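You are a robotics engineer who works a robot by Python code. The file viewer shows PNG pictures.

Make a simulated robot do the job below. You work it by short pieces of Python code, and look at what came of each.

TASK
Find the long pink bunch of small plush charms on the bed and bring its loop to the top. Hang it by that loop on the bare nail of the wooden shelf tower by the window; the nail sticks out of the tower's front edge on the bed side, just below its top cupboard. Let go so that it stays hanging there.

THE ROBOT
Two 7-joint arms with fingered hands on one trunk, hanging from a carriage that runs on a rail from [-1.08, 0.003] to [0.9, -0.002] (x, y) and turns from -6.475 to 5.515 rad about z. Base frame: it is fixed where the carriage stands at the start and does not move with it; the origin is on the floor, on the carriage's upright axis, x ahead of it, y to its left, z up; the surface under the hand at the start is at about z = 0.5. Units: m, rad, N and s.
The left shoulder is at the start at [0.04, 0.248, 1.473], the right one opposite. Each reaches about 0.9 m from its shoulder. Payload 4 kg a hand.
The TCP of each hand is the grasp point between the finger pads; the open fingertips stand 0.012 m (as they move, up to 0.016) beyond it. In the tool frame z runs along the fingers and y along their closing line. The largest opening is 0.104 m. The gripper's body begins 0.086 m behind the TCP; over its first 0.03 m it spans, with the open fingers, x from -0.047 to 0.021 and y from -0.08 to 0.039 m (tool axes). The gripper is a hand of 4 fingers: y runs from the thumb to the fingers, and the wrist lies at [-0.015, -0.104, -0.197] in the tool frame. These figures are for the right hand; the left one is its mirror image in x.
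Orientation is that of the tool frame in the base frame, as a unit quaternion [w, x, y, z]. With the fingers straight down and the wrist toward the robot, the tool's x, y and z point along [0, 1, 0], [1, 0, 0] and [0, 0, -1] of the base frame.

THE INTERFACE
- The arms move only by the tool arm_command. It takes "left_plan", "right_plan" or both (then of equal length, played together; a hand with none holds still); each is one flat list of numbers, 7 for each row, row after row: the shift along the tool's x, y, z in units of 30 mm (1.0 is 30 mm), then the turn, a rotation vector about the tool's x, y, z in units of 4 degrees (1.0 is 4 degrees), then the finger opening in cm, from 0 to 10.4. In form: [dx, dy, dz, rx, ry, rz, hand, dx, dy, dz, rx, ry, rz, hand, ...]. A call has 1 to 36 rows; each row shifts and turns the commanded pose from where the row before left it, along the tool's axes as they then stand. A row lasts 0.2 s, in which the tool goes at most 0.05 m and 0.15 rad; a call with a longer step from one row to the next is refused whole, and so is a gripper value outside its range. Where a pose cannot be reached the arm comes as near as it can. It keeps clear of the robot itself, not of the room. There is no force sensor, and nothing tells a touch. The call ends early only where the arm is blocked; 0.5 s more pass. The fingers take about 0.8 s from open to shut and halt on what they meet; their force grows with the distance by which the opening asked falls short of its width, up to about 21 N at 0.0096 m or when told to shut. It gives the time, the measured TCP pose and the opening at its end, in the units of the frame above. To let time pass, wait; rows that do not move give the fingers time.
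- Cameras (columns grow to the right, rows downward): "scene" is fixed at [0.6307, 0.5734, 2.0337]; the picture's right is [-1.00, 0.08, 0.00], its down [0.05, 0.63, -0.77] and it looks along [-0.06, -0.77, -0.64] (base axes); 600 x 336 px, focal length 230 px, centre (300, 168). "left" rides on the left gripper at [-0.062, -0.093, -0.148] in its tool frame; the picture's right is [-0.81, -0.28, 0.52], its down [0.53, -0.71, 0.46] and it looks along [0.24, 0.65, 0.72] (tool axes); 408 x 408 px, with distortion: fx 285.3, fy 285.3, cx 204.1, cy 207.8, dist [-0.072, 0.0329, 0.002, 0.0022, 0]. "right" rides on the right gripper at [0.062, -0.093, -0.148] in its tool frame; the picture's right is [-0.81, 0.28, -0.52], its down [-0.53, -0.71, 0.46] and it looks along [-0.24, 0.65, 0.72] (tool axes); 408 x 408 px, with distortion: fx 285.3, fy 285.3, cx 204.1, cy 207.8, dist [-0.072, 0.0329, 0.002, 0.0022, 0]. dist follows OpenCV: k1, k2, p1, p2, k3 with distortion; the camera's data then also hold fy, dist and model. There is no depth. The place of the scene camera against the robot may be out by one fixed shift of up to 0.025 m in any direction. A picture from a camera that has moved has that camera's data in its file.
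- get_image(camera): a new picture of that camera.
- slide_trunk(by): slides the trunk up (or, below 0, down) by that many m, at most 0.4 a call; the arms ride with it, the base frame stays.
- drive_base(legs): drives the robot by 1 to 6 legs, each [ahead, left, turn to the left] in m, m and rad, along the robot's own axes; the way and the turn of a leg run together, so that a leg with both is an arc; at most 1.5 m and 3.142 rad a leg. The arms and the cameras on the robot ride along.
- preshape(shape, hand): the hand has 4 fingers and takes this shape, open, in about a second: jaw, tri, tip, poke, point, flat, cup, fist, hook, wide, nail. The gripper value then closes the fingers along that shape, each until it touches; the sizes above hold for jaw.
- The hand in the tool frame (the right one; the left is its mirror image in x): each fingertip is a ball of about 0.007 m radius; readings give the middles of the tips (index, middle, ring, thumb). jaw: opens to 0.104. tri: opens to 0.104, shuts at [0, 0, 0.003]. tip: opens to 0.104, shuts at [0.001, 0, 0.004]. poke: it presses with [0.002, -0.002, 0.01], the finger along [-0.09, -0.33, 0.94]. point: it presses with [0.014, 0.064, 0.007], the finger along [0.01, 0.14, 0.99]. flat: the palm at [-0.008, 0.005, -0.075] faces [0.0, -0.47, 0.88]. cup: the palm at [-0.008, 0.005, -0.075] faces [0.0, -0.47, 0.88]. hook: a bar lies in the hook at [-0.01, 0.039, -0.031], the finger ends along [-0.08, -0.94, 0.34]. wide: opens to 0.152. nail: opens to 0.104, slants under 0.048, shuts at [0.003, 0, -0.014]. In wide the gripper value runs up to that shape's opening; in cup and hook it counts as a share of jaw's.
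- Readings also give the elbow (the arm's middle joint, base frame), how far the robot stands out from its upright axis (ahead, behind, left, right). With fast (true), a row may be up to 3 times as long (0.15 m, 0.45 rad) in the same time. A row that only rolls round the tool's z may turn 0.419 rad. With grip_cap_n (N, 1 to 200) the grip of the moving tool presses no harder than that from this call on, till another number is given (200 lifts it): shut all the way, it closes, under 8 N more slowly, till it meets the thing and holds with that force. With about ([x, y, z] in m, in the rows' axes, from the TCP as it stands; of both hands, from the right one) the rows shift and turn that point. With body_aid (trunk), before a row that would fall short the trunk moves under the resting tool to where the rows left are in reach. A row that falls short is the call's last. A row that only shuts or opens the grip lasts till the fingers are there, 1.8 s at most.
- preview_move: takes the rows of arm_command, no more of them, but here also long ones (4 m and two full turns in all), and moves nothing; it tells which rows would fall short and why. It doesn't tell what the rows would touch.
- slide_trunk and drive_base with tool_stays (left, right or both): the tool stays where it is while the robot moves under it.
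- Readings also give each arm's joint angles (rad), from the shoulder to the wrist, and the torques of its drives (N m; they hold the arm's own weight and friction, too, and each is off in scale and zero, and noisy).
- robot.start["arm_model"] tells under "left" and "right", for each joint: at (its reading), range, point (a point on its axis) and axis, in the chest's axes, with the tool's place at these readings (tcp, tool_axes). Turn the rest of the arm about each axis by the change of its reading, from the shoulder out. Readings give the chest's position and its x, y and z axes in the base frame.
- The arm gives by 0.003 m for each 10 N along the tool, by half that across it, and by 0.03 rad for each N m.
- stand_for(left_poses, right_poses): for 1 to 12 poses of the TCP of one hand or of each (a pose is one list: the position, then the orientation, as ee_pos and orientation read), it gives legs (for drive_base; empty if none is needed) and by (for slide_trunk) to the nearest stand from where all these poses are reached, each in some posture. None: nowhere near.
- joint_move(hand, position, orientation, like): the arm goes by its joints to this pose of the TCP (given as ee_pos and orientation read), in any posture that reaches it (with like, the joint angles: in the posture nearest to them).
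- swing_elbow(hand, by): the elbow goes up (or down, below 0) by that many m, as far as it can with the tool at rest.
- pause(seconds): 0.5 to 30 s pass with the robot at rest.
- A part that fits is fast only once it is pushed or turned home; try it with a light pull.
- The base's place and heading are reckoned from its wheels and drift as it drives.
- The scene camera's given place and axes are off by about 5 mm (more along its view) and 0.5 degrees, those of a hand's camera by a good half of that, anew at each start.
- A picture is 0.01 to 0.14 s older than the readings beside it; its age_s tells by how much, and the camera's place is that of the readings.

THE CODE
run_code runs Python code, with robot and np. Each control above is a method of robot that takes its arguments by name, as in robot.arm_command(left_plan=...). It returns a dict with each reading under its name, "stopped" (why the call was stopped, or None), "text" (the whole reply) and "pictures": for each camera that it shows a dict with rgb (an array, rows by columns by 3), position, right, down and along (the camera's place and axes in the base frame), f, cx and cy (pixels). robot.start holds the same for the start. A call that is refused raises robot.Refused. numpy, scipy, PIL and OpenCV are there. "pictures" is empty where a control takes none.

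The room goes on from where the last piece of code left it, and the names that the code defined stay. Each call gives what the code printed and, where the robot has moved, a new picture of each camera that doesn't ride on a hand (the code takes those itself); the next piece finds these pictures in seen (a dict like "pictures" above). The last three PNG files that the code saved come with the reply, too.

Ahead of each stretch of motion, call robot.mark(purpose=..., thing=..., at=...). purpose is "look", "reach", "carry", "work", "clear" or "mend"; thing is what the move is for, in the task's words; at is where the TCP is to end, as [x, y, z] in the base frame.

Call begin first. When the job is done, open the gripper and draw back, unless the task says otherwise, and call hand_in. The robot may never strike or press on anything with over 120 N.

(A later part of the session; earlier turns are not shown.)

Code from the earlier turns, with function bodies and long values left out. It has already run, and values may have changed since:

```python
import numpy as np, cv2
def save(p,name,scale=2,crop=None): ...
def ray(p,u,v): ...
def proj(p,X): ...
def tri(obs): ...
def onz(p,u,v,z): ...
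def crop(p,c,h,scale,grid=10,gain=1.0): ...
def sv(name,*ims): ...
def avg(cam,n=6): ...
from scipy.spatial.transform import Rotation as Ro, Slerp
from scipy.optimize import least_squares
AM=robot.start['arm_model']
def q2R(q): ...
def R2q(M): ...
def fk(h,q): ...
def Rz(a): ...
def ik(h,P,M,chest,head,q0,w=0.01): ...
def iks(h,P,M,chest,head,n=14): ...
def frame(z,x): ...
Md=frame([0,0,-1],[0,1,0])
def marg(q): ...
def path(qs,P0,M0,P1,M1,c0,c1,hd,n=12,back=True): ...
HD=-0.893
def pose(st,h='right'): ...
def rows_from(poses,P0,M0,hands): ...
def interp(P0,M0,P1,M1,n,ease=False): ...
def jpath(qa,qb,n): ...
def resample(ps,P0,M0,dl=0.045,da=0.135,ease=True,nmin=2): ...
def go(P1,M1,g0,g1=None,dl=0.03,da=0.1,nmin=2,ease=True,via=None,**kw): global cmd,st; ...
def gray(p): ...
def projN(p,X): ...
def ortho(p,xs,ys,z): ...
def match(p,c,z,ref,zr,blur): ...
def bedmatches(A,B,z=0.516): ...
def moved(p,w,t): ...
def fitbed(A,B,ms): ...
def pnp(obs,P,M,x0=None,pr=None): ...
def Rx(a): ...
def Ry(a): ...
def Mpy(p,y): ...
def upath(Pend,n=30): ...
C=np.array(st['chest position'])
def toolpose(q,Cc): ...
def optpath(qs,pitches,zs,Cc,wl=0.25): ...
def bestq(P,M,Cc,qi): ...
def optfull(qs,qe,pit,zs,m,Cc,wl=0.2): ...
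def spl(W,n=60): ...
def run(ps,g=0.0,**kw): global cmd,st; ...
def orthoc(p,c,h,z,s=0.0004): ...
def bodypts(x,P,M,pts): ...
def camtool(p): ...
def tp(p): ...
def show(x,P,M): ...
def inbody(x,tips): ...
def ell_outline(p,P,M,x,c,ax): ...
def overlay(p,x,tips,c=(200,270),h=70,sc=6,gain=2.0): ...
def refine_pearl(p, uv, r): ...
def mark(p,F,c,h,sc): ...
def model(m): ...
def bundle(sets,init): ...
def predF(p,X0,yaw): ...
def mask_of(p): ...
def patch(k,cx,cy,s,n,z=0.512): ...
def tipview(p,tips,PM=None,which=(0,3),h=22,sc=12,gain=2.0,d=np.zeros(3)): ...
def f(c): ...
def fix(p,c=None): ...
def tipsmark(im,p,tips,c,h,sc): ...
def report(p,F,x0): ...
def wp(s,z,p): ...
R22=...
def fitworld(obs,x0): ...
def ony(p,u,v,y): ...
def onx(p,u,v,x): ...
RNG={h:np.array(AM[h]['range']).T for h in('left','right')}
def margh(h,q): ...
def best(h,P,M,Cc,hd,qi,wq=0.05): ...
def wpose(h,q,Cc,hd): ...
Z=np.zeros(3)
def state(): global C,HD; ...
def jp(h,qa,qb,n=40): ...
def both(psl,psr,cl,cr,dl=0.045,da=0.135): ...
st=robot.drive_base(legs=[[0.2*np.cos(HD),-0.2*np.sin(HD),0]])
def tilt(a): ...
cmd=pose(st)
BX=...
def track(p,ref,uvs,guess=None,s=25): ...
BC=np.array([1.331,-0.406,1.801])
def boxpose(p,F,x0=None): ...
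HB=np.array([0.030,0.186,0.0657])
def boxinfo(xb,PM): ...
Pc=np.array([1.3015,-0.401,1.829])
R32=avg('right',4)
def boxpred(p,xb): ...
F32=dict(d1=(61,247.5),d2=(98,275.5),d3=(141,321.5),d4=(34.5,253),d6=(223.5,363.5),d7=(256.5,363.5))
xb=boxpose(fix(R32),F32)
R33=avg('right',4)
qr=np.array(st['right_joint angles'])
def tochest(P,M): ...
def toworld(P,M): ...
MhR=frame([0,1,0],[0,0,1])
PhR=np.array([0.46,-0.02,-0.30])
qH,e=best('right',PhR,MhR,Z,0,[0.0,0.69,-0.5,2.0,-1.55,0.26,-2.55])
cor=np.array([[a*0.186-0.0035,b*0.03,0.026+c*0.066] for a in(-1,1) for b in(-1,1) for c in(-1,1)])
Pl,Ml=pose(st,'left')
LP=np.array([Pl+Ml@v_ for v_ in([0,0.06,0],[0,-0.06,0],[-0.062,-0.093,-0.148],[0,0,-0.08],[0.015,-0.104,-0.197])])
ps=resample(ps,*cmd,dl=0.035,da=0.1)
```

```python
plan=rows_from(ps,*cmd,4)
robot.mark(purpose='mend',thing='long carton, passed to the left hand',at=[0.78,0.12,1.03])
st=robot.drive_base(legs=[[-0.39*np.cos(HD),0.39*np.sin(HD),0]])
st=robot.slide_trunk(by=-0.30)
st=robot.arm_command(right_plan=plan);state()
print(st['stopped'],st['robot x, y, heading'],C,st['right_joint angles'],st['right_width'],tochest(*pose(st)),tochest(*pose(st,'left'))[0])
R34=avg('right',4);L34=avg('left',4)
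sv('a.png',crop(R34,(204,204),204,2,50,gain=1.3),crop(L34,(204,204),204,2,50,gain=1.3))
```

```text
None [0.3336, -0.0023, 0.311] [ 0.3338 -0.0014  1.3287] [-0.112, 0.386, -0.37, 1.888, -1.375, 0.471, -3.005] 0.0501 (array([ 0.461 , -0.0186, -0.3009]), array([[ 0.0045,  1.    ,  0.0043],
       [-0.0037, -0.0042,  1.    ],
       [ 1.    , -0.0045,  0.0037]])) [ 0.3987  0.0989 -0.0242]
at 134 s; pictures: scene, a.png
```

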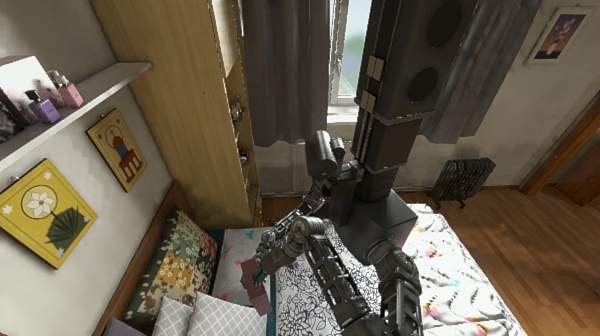

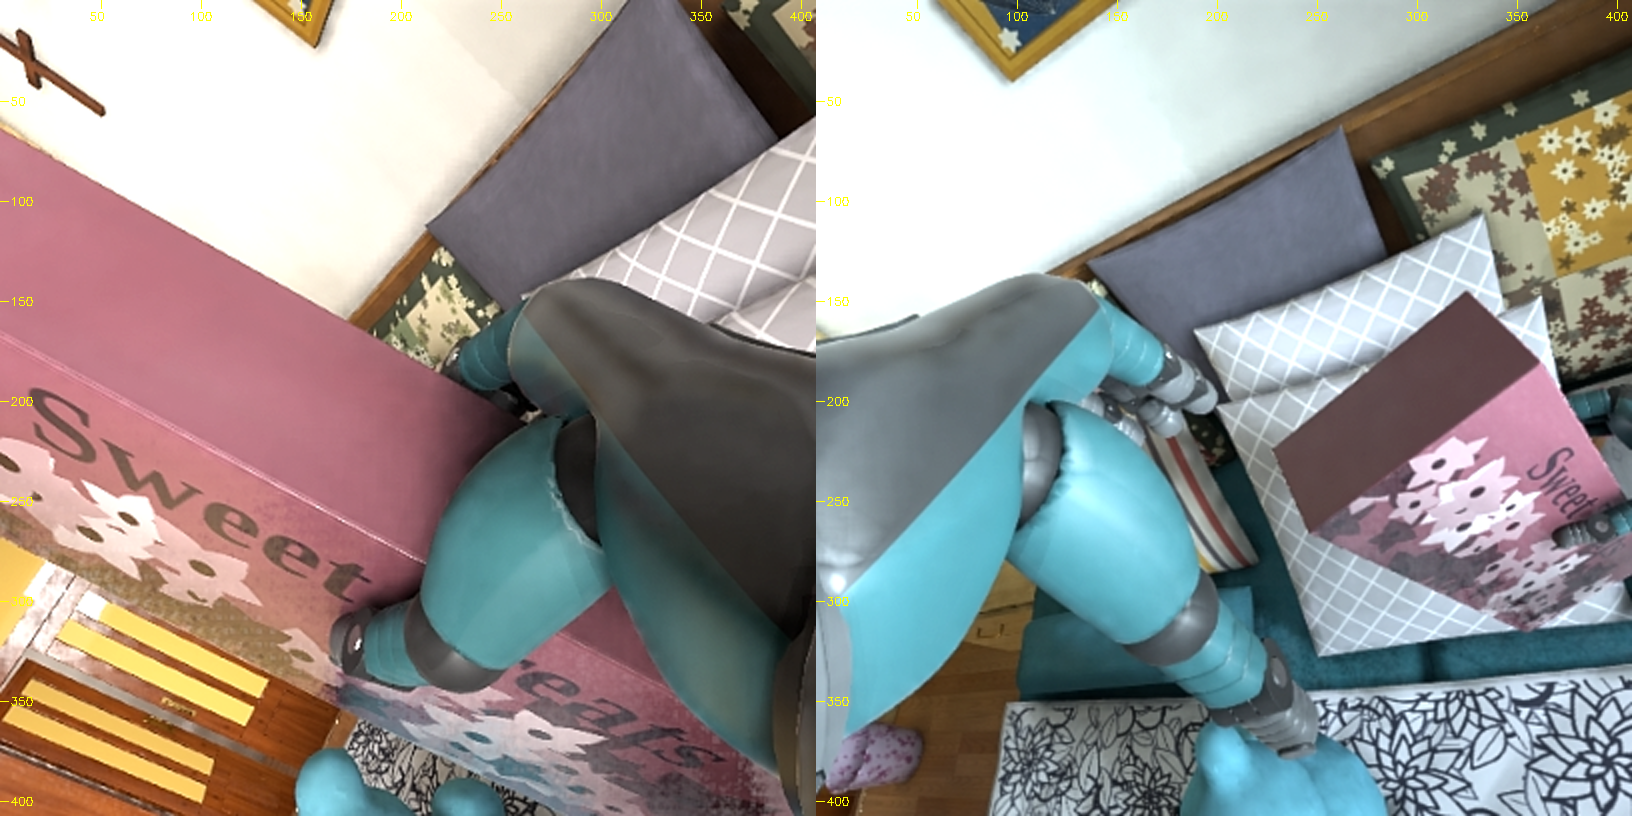

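```python
import inspect
S35=avg('scene');L35=avg('left');R35=avg('right')
up=lambda p,s: cv2.resize(p['rgb'],None,fx=s,fy=s,interpolation=cv2.INTER_CUBIC)
sv('a.png',up(S35,2.5));sv('b.png',crop(L35,(204,204),204,2,grid=40),crop(R35,(204,204),204,2,grid=40))
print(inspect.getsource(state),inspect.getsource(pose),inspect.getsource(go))
```

```text
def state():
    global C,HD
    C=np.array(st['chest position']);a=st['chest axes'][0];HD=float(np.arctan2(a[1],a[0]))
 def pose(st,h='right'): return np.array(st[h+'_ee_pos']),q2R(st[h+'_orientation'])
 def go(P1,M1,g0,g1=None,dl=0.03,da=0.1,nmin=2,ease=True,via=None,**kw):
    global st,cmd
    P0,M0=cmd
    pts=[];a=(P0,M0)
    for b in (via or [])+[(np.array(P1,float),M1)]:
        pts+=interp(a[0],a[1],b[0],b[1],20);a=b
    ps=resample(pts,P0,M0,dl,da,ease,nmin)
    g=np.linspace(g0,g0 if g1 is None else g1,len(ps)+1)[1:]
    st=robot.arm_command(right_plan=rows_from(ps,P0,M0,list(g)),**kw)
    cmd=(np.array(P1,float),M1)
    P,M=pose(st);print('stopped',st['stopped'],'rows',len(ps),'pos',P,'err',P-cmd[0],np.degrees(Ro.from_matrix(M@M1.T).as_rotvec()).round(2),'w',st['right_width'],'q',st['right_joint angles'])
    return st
at 134 s; pictures: a.png, b.png
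```

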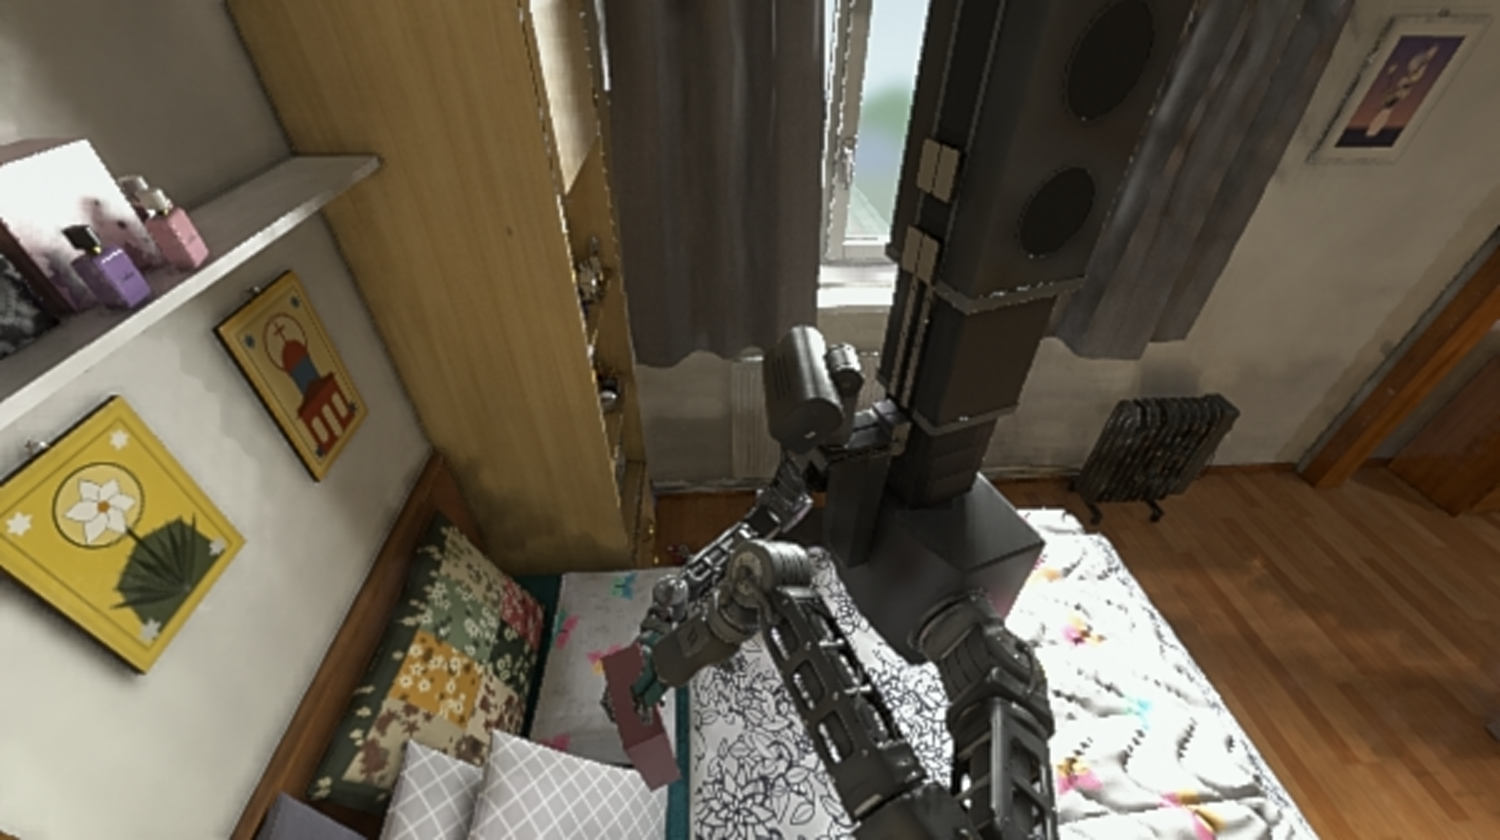

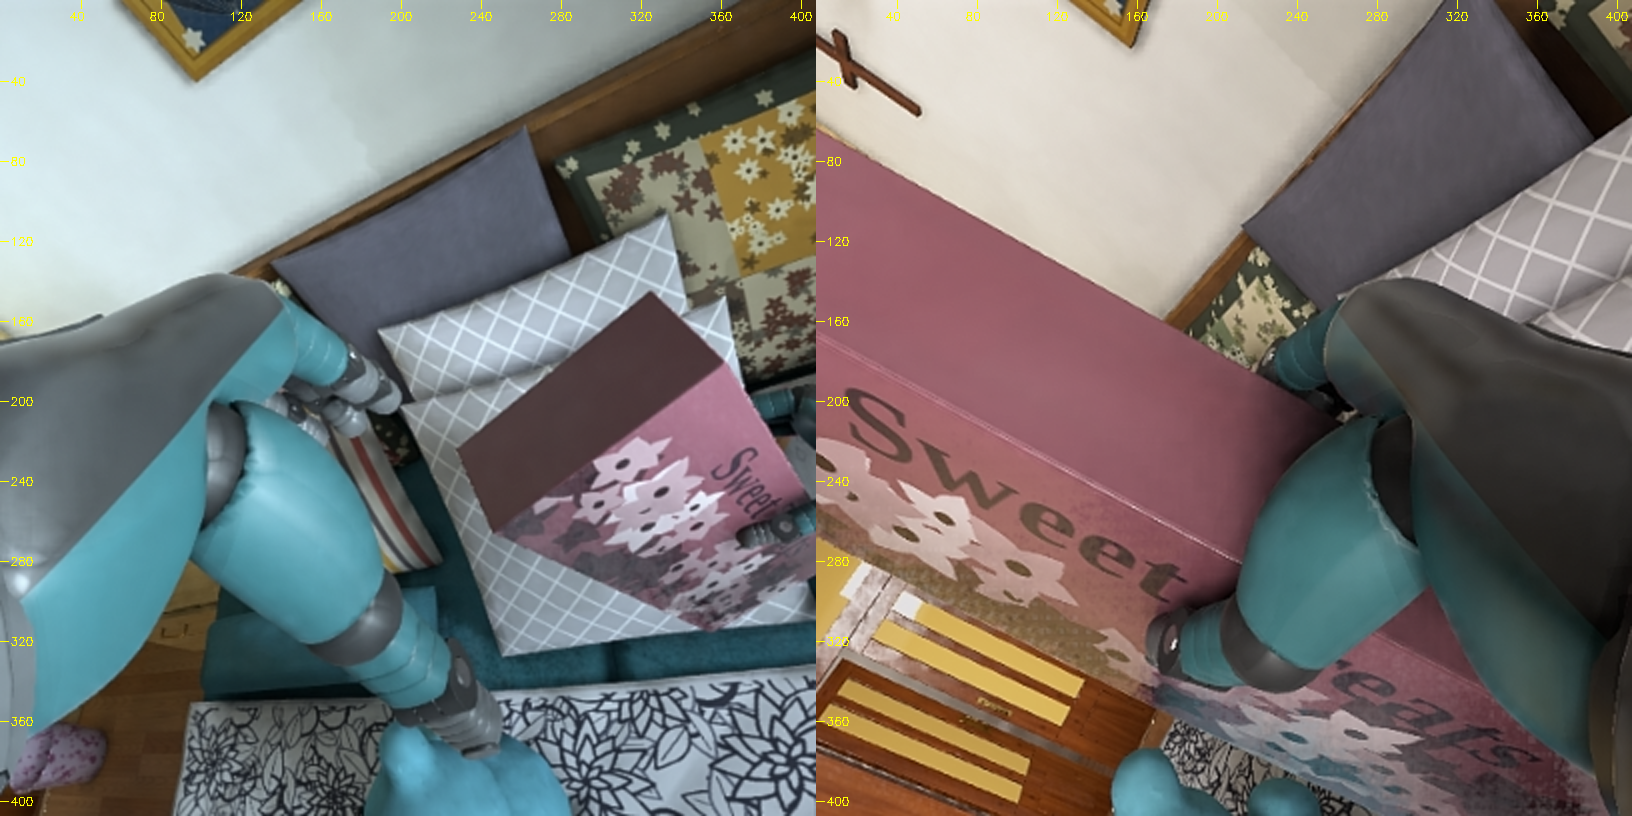

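```python
state();cmd=pose(st);cmdL=pose(st,'left')
P,M=cmd
Q0=M@Md.T
# pickup: tool had tilt(6) orientation
Q0=M@tilt(6).T
c0=P+M@np.array([-0.0035,0.0015,0.026])
x0=np.r_[c0,Ro.from_matrix(Q0).as_rotvec()]
F={'d1':(63,258),'d2':(100,283),'d3':(139,339),'d4':(31,267),'d6':(221,376),'d7':(252,368)}
print(boxpred(fix(R35),x0))
xb=boxpose(fix(R35),F,x0);boxinfo(xb,cmd)
print(boxpred(fix(R35),xb));print(boxpred(L35,xb))
def corners(xb,H=None):
    H=HB if H is None else H
    Q=Ro.from_rotvec(xb[3:]).as_matrix()
    return {(a,b,c):xb[:3]+Q@(H*[a,b,c]) for a in(-1,1) for b in(-1,1) for c in(-1,1)}
for k,v in corners(xb).items(): print(k,v,tochest(v,np.eye(3))[0],projN(L35,v[None])[0].round(0),projN(S35,v[None])[0].round(0))
sv('a.png',crop(L35,(310,230),100,6,grid=20,gain=1.4))
sv('b.png',crop(R35,(140,300),140,4,grid=20,gain=1.4))
```

```text
{'d1': array([ 63.7, 250.9]), 'd2': array([100., 279.]), 'd3': array([142.8, 325.8]), 'd4': array([ 34.2, 259.1]), 'd5': array([192.9, 339.4]), 'd6': array([227.2, 365.5]), 'd7': array([261.6, 363.6])}
box centre [0.7651 0.158  1.0229] rot [88.6 26.6 25.5] n 6 rms 1.69
 front-bottom [0.7041 0.1966 1.0247] back-bottom [0.7544 0.2294 1.0244] top [0.801  0.1029 1.0212]
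 in tool: centre [-0.0051 -0.0017  0.0376] rot [15.4  1.2  0.3]
{'d1': array([ 65.2, 255.9]), 'd2': array([ 98.8, 285.1]), 'd3': array([136.9, 337. ]), 'd4': array([ 31.1, 268.3]), 'd5': array([187.7, 347.4]), 'd6': array([220.6, 375.7]), 'd7': array([255. , 368.3])}
{'d1': array([357.7, 248.8]), 'd2': array([354.7, 261. ]), 'd3': array([341. , 287.8]), 'd4': array([338.8, 261. ]), 'd5': array([353.2, 285.2]), 'd6': array([349.6, 298.2]), 'd7': array([363.8, 287.1])}
(-1, -1, -1) [0.7008 0.2001 0.8388] [ 0.4111  0.0789 -0.4899] [341. 329.] [278. 319.]
(-1, -1, 1) [0.7725 0.09   0.8354] [ 0.4455 -0.0478 -0.4933] [394. 281.] [263. 295.]
(-1, 1, -1) [0.7075 0.1932 1.2106] [ 0.4154  0.0703 -0.1181] [282. 263.] [270. 280.]
(-1, 1, 1) [0.7792 0.0831 1.2073] [ 0.4498 -0.0565 -0.1214] [389. 162.] [252. 254.]
(1, -1, -1) [0.751  0.2328 0.8385] [ 0.469   0.0947 -0.4902] [318. 304.] [267. 329.]
(1, -1, 1) [0.8227 0.1228 0.8351] [ 0.5034 -0.0321 -0.4936] [366. 260.] [252. 304.]
(1, 1, -1) [0.7578 0.2259 1.2103] [ 0.4733  0.086  -0.1184] [243. 224.] [255. 291.]
(1, 1, 1) [0.8295 0.1159 1.207 ] [ 0.5077 -0.0407 -0.1217] [336. 136.] [238. 263.]
at 134 s; pictures: a.png, b.png
```

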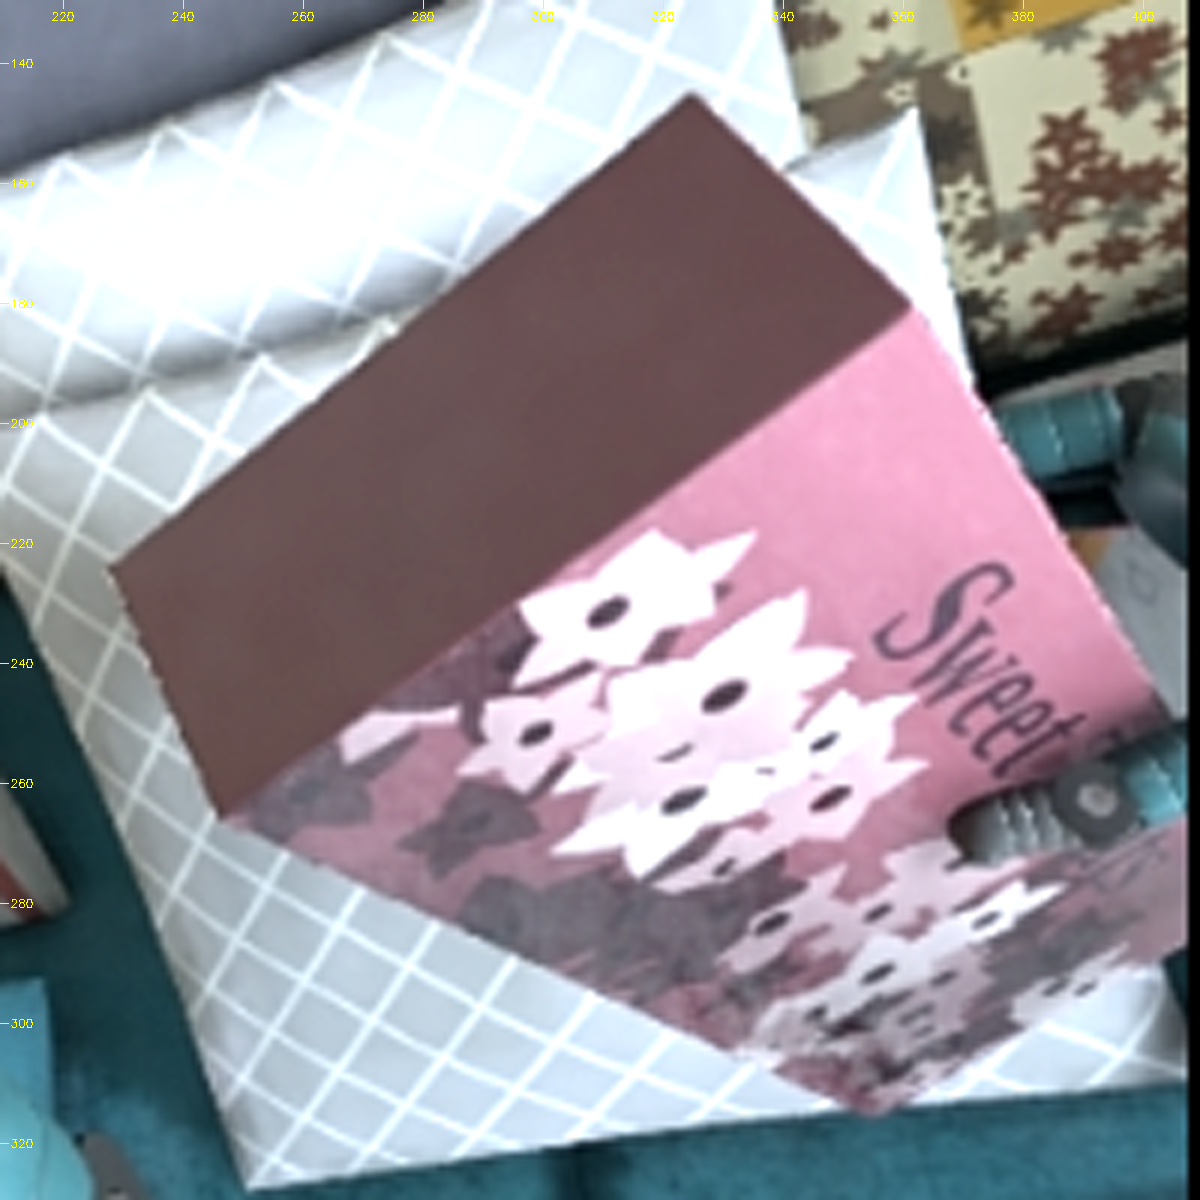

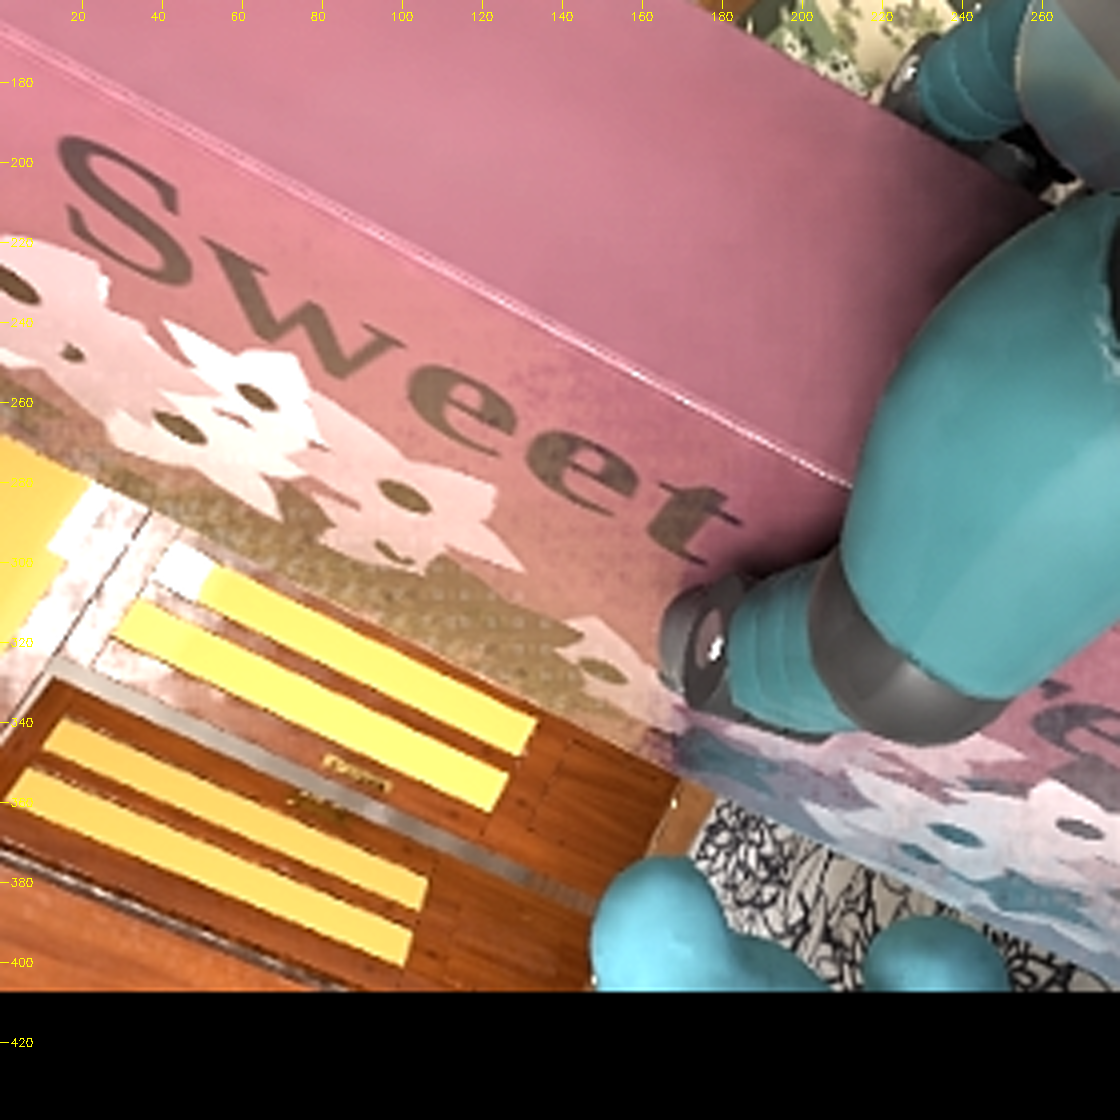

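```python
FR={'d1':(63.5,258.5),'d2':(100,283.3),'d3':(149.5,327),'d4':(45,266),'d6':(238,368),'d7':(269,366)}
FL={'d1':(346.7,253),'d2':(348,262.3),'d3':(338,283),'d4':(323.5,262.7),'d5':(355.7,281.5),'d6':(355.5,291.5),'d7':(374,282.7)}
CL={(-1,1,-1):(246,266),(-1,1,1):(361.5,180.5),(1,1,-1):(227.5,224),(1,1,1):(324.8,145),(-1,-1,-1):(355,315.5)}
Rf=fix(R35)
def f(x):
    Q=Ro.from_rotvec(x[3:6]).as_matrix();H=x[6:9];off=x[9:12]
    r=[(projN(Rf,np.array([x[:3]+Q@(BX[k]-BC+off) for k in FR]))-np.array(list(FR.values()))).ravel()*0.5,
       (projN(L35,np.array([x[:3]+Q@(BX[k]-BC+off) for k in FL]))-np.array(list(FL.values()))).ravel(),
       (projN(L35,np.array([x[:3]+Q@(H*k) for k in CL]))-np.array(list(CL.values()))).ravel(),
       [(off[0]-(HB[0]-H[0]))*3000],(H-HB)*100]
    return np.concatenate(r)
s=least_squares(f,np.r_[c0,Ro.from_matrix(Q0).as_rotvec(),HB,0,0,0]);print(s.x.round(4),s.fun.round(1))
xb=s.x[:6];H2=s.x[6:9];boxinfo(xb,cmd)
for k,v in corners(xb,H2).items(): print(k,v,tochest(v,np.eye(3))[0],projN(S35,v[None])[0].round(0)*2.5)
print(tochest(xb[:3],Ro.from_rotvec(xb[3:]).as_matrix()))
```

```text
[ 0.7705  0.15    1.0217  1.3833  0.2703  0.2411  0.0292  0.1847  0.0666
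  0.0008 -0.0007  0.0003] [-0.1  0.4 -0.2  0.4  0.1  0.3  0.1  0.7 -0.2  0.2 -0.2  0.8  0.4 -0.7
 -0.4 -0.4 -0.2 -0.1 -0.1 -0.4 -0.1 -0.5  0.2 -0.4 -0.5 -0.2 -0.1 -0.3
  0.2  0.2 -0.   0.3 -0.2 -0.2  0.1 -0.1 -0.  -0.1 -0.1  0.1]
 front-bottom [0.7206 0.2014 1.0123] back-bottom [0.7773 0.2208 1.0095] top [0.792  0.0888 1.0326]
 in tool: centre [-0.0062  0.0009  0.0284] rot [ 1.5 -9.7  2.3]
(-1, -1, -1) [0.7229 0.1709 0.8302] [ 0.4232  0.0444 -0.4985] [682.5 782.5]
(-1, -1, 1) [0.7665 0.0469 0.8521] [ 0.4266 -0.087  -0.4766] [662.5 712.5]
(-1, 1, -1) [0.7193 0.2341 1.1941] [ 0.4392  0.1056 -0.1346] [665.  737.5]
(-1, 1, 1) [0.7629 0.1101 1.2161] [ 0.4426 -0.0258 -0.1126] [637.5 647.5]
(1, -1, -1) [0.778  0.1898 0.8274] [ 0.4815  0.0454 -0.5013] [652.5 797.5]
(1, -1, 1) [0.8216 0.0658 0.8494] [ 0.4849 -0.0859 -0.4793] [632.5 725. ]
(1, 1, -1) [0.7744 0.253  1.1914] [ 0.4975  0.1067 -0.1373] [625.  757.5]
(1, 1, 1) [0.818  0.129  1.2133] [ 0.5009 -0.0247 -0.1154] [600.  662.5]
(array([ 0.462 ,  0.0098, -0.307 ]), array([[ 0.9987,  0.0433,  0.0256],
       [ 0.0181,  0.1658, -0.986 ],
       [-0.0469,  0.9852,  0.1648]]))
at 134 s; pictures: none, as the robot has not moved
```

```python
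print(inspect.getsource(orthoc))
print(R22['position'],R22['along'])
for h in('left','right'):
    print(h,np.array(AM[h]['range']).round(2).tolist());print(np.array(fk(h,st[h+'_joint angles'])[2]).round(3))
sv('a.png',crop(R22,(204,204),204,3,grid=40,gain=1.6))
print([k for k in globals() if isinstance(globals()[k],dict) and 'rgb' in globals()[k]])
```

```text
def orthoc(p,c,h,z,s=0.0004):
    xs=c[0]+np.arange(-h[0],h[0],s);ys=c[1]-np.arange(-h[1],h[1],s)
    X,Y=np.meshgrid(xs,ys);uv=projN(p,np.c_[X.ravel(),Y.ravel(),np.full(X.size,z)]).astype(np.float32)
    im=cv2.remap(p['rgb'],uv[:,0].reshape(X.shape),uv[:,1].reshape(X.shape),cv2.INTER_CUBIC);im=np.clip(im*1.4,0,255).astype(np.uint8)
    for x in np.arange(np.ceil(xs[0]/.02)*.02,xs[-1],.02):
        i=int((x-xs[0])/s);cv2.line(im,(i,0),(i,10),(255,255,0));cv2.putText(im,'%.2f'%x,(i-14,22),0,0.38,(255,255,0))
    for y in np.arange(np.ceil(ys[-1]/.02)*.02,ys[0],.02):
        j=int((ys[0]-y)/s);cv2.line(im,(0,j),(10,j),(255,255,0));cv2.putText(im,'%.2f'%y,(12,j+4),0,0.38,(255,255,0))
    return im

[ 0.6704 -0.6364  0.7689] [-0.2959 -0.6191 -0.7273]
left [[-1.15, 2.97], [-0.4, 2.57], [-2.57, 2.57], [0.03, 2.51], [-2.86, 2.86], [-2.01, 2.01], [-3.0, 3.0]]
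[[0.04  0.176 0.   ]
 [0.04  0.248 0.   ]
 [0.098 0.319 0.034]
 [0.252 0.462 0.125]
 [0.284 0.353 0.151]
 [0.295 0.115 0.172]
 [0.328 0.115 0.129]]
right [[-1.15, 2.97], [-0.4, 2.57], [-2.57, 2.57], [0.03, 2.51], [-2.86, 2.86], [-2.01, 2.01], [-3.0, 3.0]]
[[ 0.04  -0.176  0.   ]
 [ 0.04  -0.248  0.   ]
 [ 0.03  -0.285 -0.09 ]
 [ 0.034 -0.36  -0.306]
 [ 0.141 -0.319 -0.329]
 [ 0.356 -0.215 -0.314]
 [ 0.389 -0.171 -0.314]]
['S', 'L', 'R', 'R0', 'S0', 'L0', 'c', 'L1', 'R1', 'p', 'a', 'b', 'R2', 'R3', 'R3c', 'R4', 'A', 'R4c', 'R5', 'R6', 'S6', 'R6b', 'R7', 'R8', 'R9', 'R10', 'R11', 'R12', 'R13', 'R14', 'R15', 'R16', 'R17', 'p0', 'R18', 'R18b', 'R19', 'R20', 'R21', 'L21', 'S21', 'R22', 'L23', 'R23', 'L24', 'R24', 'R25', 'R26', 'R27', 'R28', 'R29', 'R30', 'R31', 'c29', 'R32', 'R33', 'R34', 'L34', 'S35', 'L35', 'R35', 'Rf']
at 134 s; pictures: a.png
```

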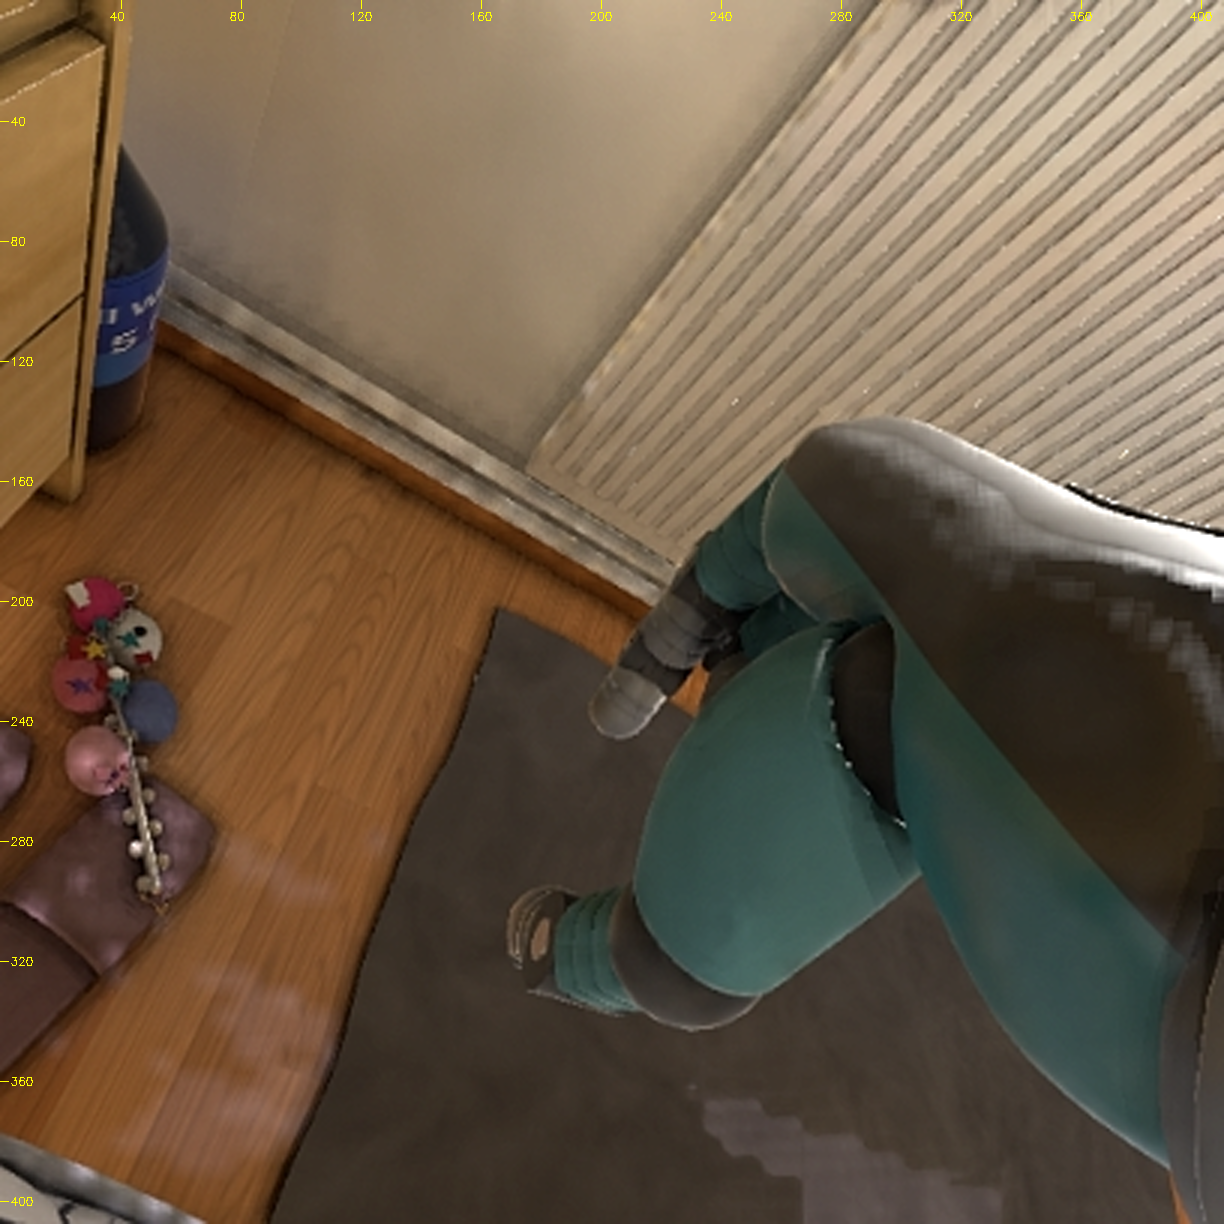

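```python
im=orthoc(R22,(0.70,-0.92),(0.30,0.24),0.025,s=0.0005);sv('a.png',im)
# reach of carton: pose of carton bottom centre B, push normal n (tool +y roughly), grip angle ga (hand tilted about closing axis), tilt t about bottom edge
LEN=0.37;DEP=0.045
def cartool(B,yaw,t,ga,off=0.0):
    # carton frame: z down along carton, y = push direction(yaw), x = y cross z
    y=np.array([np.cos(yaw),np.sin(yaw),0]);z=np.array([0,0,-1.]);x=np.cross(y,z)
    Mc=np.c_[x,y,z]@Rx(t)
    P=np.array(B)-Mc[:,2]*(LEN-DEP)+Mc[:,0]*off
    return P,Mc@Ry(ga),Mc
import inspect
P_,M_,Mc_=cartool([0,0,0],np.pi,0,0);print(M_)
```

```text
[[-0. -1.  0.]
 [-1.  0.  0.]
 [ 0.  0. -1.]]
at 134 s; pictures: a.png
```

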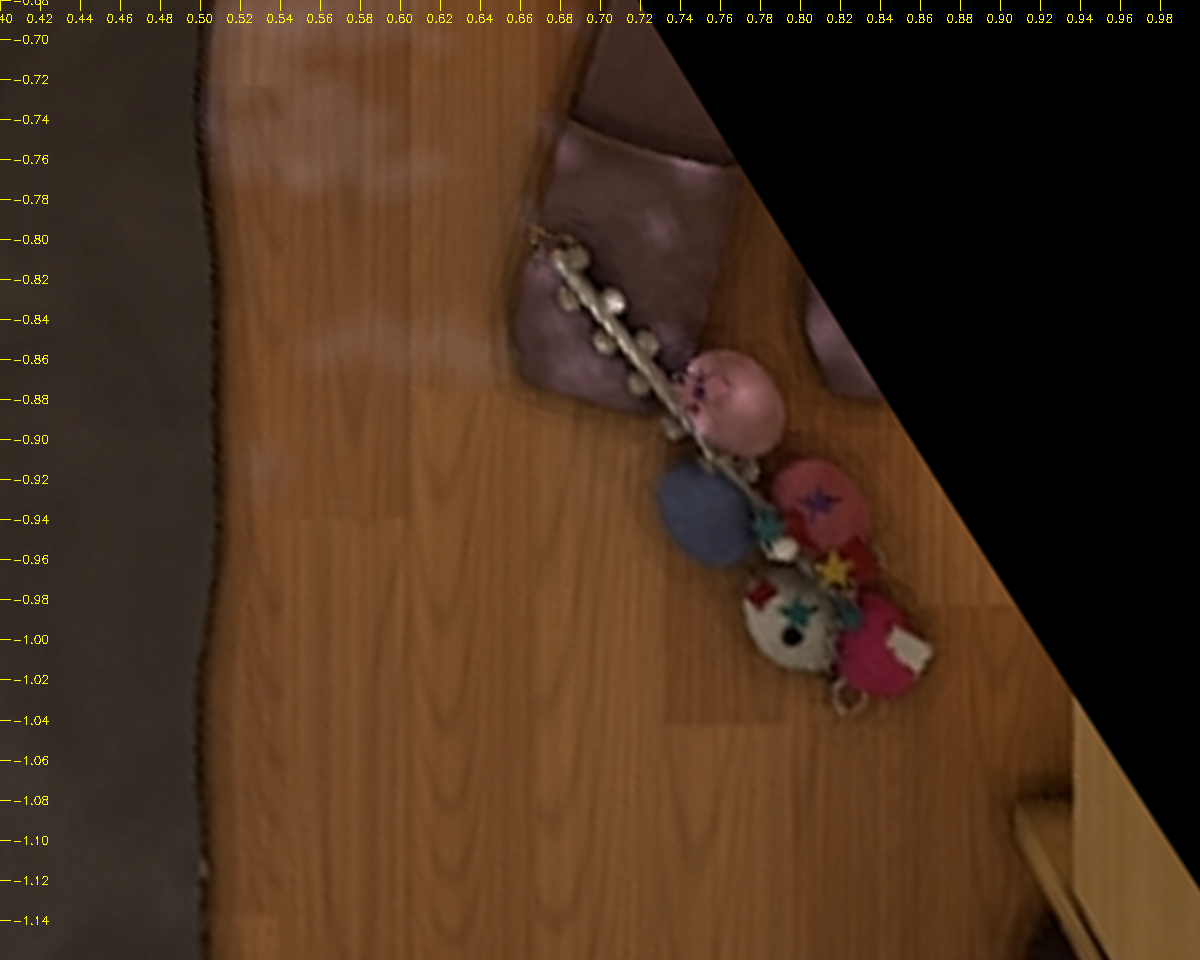

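```python
def sdbox(p,lo,hi):
    d=np.maximum(np.array(lo)-p,p-np.array(hi));return np.linalg.norm(np.maximum(d,0),axis=-1)+np.minimum(d.max(-1),0)
def sdroom(p):
    bed=sdbox(p,[-0.68+.04,-0.635+.04,-1],[1.4,0.8,0.515-.04])-0.04
    duv=sdbox(p,[-0.55+.06,-0.65+.06,0.3],[0.02-.06,0.8,0.61-.06])-0.06
    tow=sdbox(p,[0.905,-1.1,-1],[1.4,-0.6,2.4])
    return np.minimum(np.minimum(bed,duv),tow)
def armpts(h,q,Cc,hd):
    P,M,pts=wpose(h,q,Cc,hd);sx=1 if h=='right' else -1
    W=P+M@[-0.015*sx,-0.104,-0.197]
    L=[(pts[1]+(pts[3]-pts[1])*t,0.055) for t in(.5,1)]+[(pts[3]+(pts[5]-pts[3])*t,0.045) for t in(.2,.4,.6,.8,1)]+[(W,0.045),((W+P+M@[0,-0.02,-0.09])/2,0.045),(P+M@[0.062*sx,-0.093,-0.148],0.03),(P+M@[-0.012*sx,0.03,-0.05],0.04),(P+M@[0,-0.04,-0.05],0.025)]
    return P,M,np.array([a for a,_ in L]),np.array([r for _,r in L])
ZC=0.885
def solve(h,P,M,hd0,xb0,q0=None,free=(1,1),n=8,cl=0.02,zc=ZC,seed=0):
    l_,h_=RNG[h];rs=np.random.RandomState(seed);out=[]
    def f(x):
        q=x[:7];xb_=xb0+x[7]*free[0];hd=hd0+x[8]*free[1]
        p,m,A,r=armpts(h,q,np.array([xb_,0,zc]),hd)
        return np.r_[(p-P)*100,Ro.from_matrix(m@M.T).as_rotvec()*30,np.maximum(0,0.35-np.minimum(q-l_,h_-q))*2,np.maximum(0,cl-(sdroom(A)-r))*60,x[7]*0.2,x[8]*0.2,(0 if q0 is None else 0.03*np.linalg.norm(q-q0))]
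    for i in range(n):
        qi=rs.uniform(l_+.3,h_-.3) if(q0 is None or i>0) else np.array(q0)
        s=least_squares(f,np.r_[qi,0,0],max_nfev=60);out.append((s.cost,s.x,s.fun))
    out.sort(key=lambda a:a[0]);c,x,fu=out[0];q=x[:7];xb_=xb0+x[7]*free[0];hd=hd0+x[8]*free[1]
    p,m,A,r=armpts(h,q,np.array([xb_,0,zc]),hd)
    return dict(err=round(float(np.linalg.norm(fu[:6])),2),q=q.round(2),xb=round(xb_,3),hd=round(hd,2),cl=round(float((sdroom(A)-r).min()),3),mg=round(margh(h,q),2),W=A[7].round(2))
# general carton pose: low corner/edge point B, yaw of tool y, tilt t about bottom edge, in-plane tilt u, grip angle ga
def cart(B,yaw,t,u,ga,off=0.0,dep=0.035):
    y=np.array([np.cos(yaw),np.sin(yaw),0]);z=np.array([0,0,-1.]);x=np.cross(y,z)
    Mc=np.c_[x,y,z]@Rx(t)@Ry(u)
    low=min((Mc@[a*0.0666,b*0.0292,0])[2] for a in(-1,1) for b in(-1,1))
    Bc=np.array([B[0],B[1],B[2]-low])
    return Bc-Mc[:,2]*(0.37-dep)+Mc[:,0]*off,Mc@Ry(ga),Mc,Bc
d=np.radians
import time;t0=time.time()
for ga in(0,-30):
  for nm,B,yaw,t,u in[('nudge',(0.86,-0.97,0.005),d(15),d(-8),d(-25-10*(ga==0))),('broad',(0.6,-0.93,0.005),0,d(-5),0),('broad2',(0.3,-0.86,0.012),0,d(-5),0),('duvet',(-0.2,-0.85,0.012),0,d(-5),0)]:
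    P_,M_,_,_=cart(B,yaw,t,u,d(ga),off=0.02*(ga!=0))
    print(ga,nm,P_.round(2),M_[:,2].round(2),solve('left',P_,M_,-2.9,B[0]-0.2,n=4))
print(time.time()-t0)
```

```text
0 nudge [ 0.77 -0.79  0.32] [ 0.26 -0.52 -0.81] {'err': 0.84, 'q': array([-0.09,  1.12, -2.25,  0.75,  2.43, -0.42,  3.09]), 'xb': np.float64(0.518), 'hd': np.float64(-3.21), 'cl': 0.005, 'mg': -0.08, 'W': array([ 0.62, -0.71,  0.46])}
0 broad [ 0.57 -0.93  0.34] [ 0.09  0.   -1.  ] {'err': 6.24, 'q': array([ 0.4 ,  0.97,  2.24,  0.19,  1.29,  1.07, -1.3 ]), 'xb': np.float64(0.457), 'hd': np.float64(-2.98), 'cl': 0.109, 'mg': 0.16, 'W': array([ 0.46, -0.85,  0.56])}
0 broad2 [ 0.27 -0.86  0.35] [ 0.09  0.   -1.  ] {'err': 0.84, 'q': array([ 0.41,  0.92,  2.22,  0.23,  1.31,  1.14, -1.31]), 'xb': np.float64(0.15), 'hd': np.float64(-2.98), 'cl': 0.095, 'mg': 0.2, 'W': array([ 0.15, -0.84,  0.54])}
0 duvet [-0.23 -0.85  0.35] [ 0.09  0.   -1.  ] {'err': 0.17, 'q': array([ 0.25,  0.96,  1.75,  0.11,  1.88,  1.19, -1.25]), 'xb': np.float64(-0.354), 'hd': np.float64(-2.99), 'cl': 0.016, 'mg': 0.07, 'W': array([-0.35, -0.83,  0.54])}
-30 nudge [ 0.78 -0.83  0.33] [ 0.29 -0.77 -0.57] {'err': 1.6, 'q': array([ 2.79,  1.98,  2.23,  0.82,  0.95, -1.13,  3.71]), 'xb': np.float64(0.646), 'hd': np.float64(-3.11), 'cl': -0.007, 'mg': -0.71, 'W': array([ 0.62, -0.71,  0.43])}
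-30 broad [ 0.57 -0.91  0.34] [ 0.08 -0.5  -0.86] {'err': 0.0, 'q': array([ 0.43,  0.73,  2.05,  0.44,  1.27,  0.67, -0.94]), 'xb': np.float64(0.4), 'hd': np.float64(-2.9), 'cl': 0.04, 'mg': 0.41, 'W': array([ 0.45, -0.8 ,  0.49])}
-30 broad2 [ 0.27 -0.84  0.35] [ 0.08 -0.5  -0.86] {'err': 0.0, 'q': array([ 0.97,  0.38,  2.22,  1.04,  0.75,  0.42, -0.96]), 'xb': np.float64(0.142), 'hd': np.float64(-2.76), 'cl': 0.02, 'mg': 0.35, 'W': array([ 0.15, -0.73,  0.5 ])}
-30 duvet [-0.23 -0.83  0.35] [ 0.08 -0.5  -0.86] {'err': 1.03, 'q': array([ 0.08,  1.47, -1.49,  1.11,  1.26, -0.85,  3.3 ]), 'xb': np.float64(-0.321), 'hd': np.float64(-3.04), 'cl': 0.004, 'mg': -0.29, 'W': array([-0.35, -0.73,  0.51])}
10.081847429275513
at 134 s; pictures: none, as the robot has not moved
```

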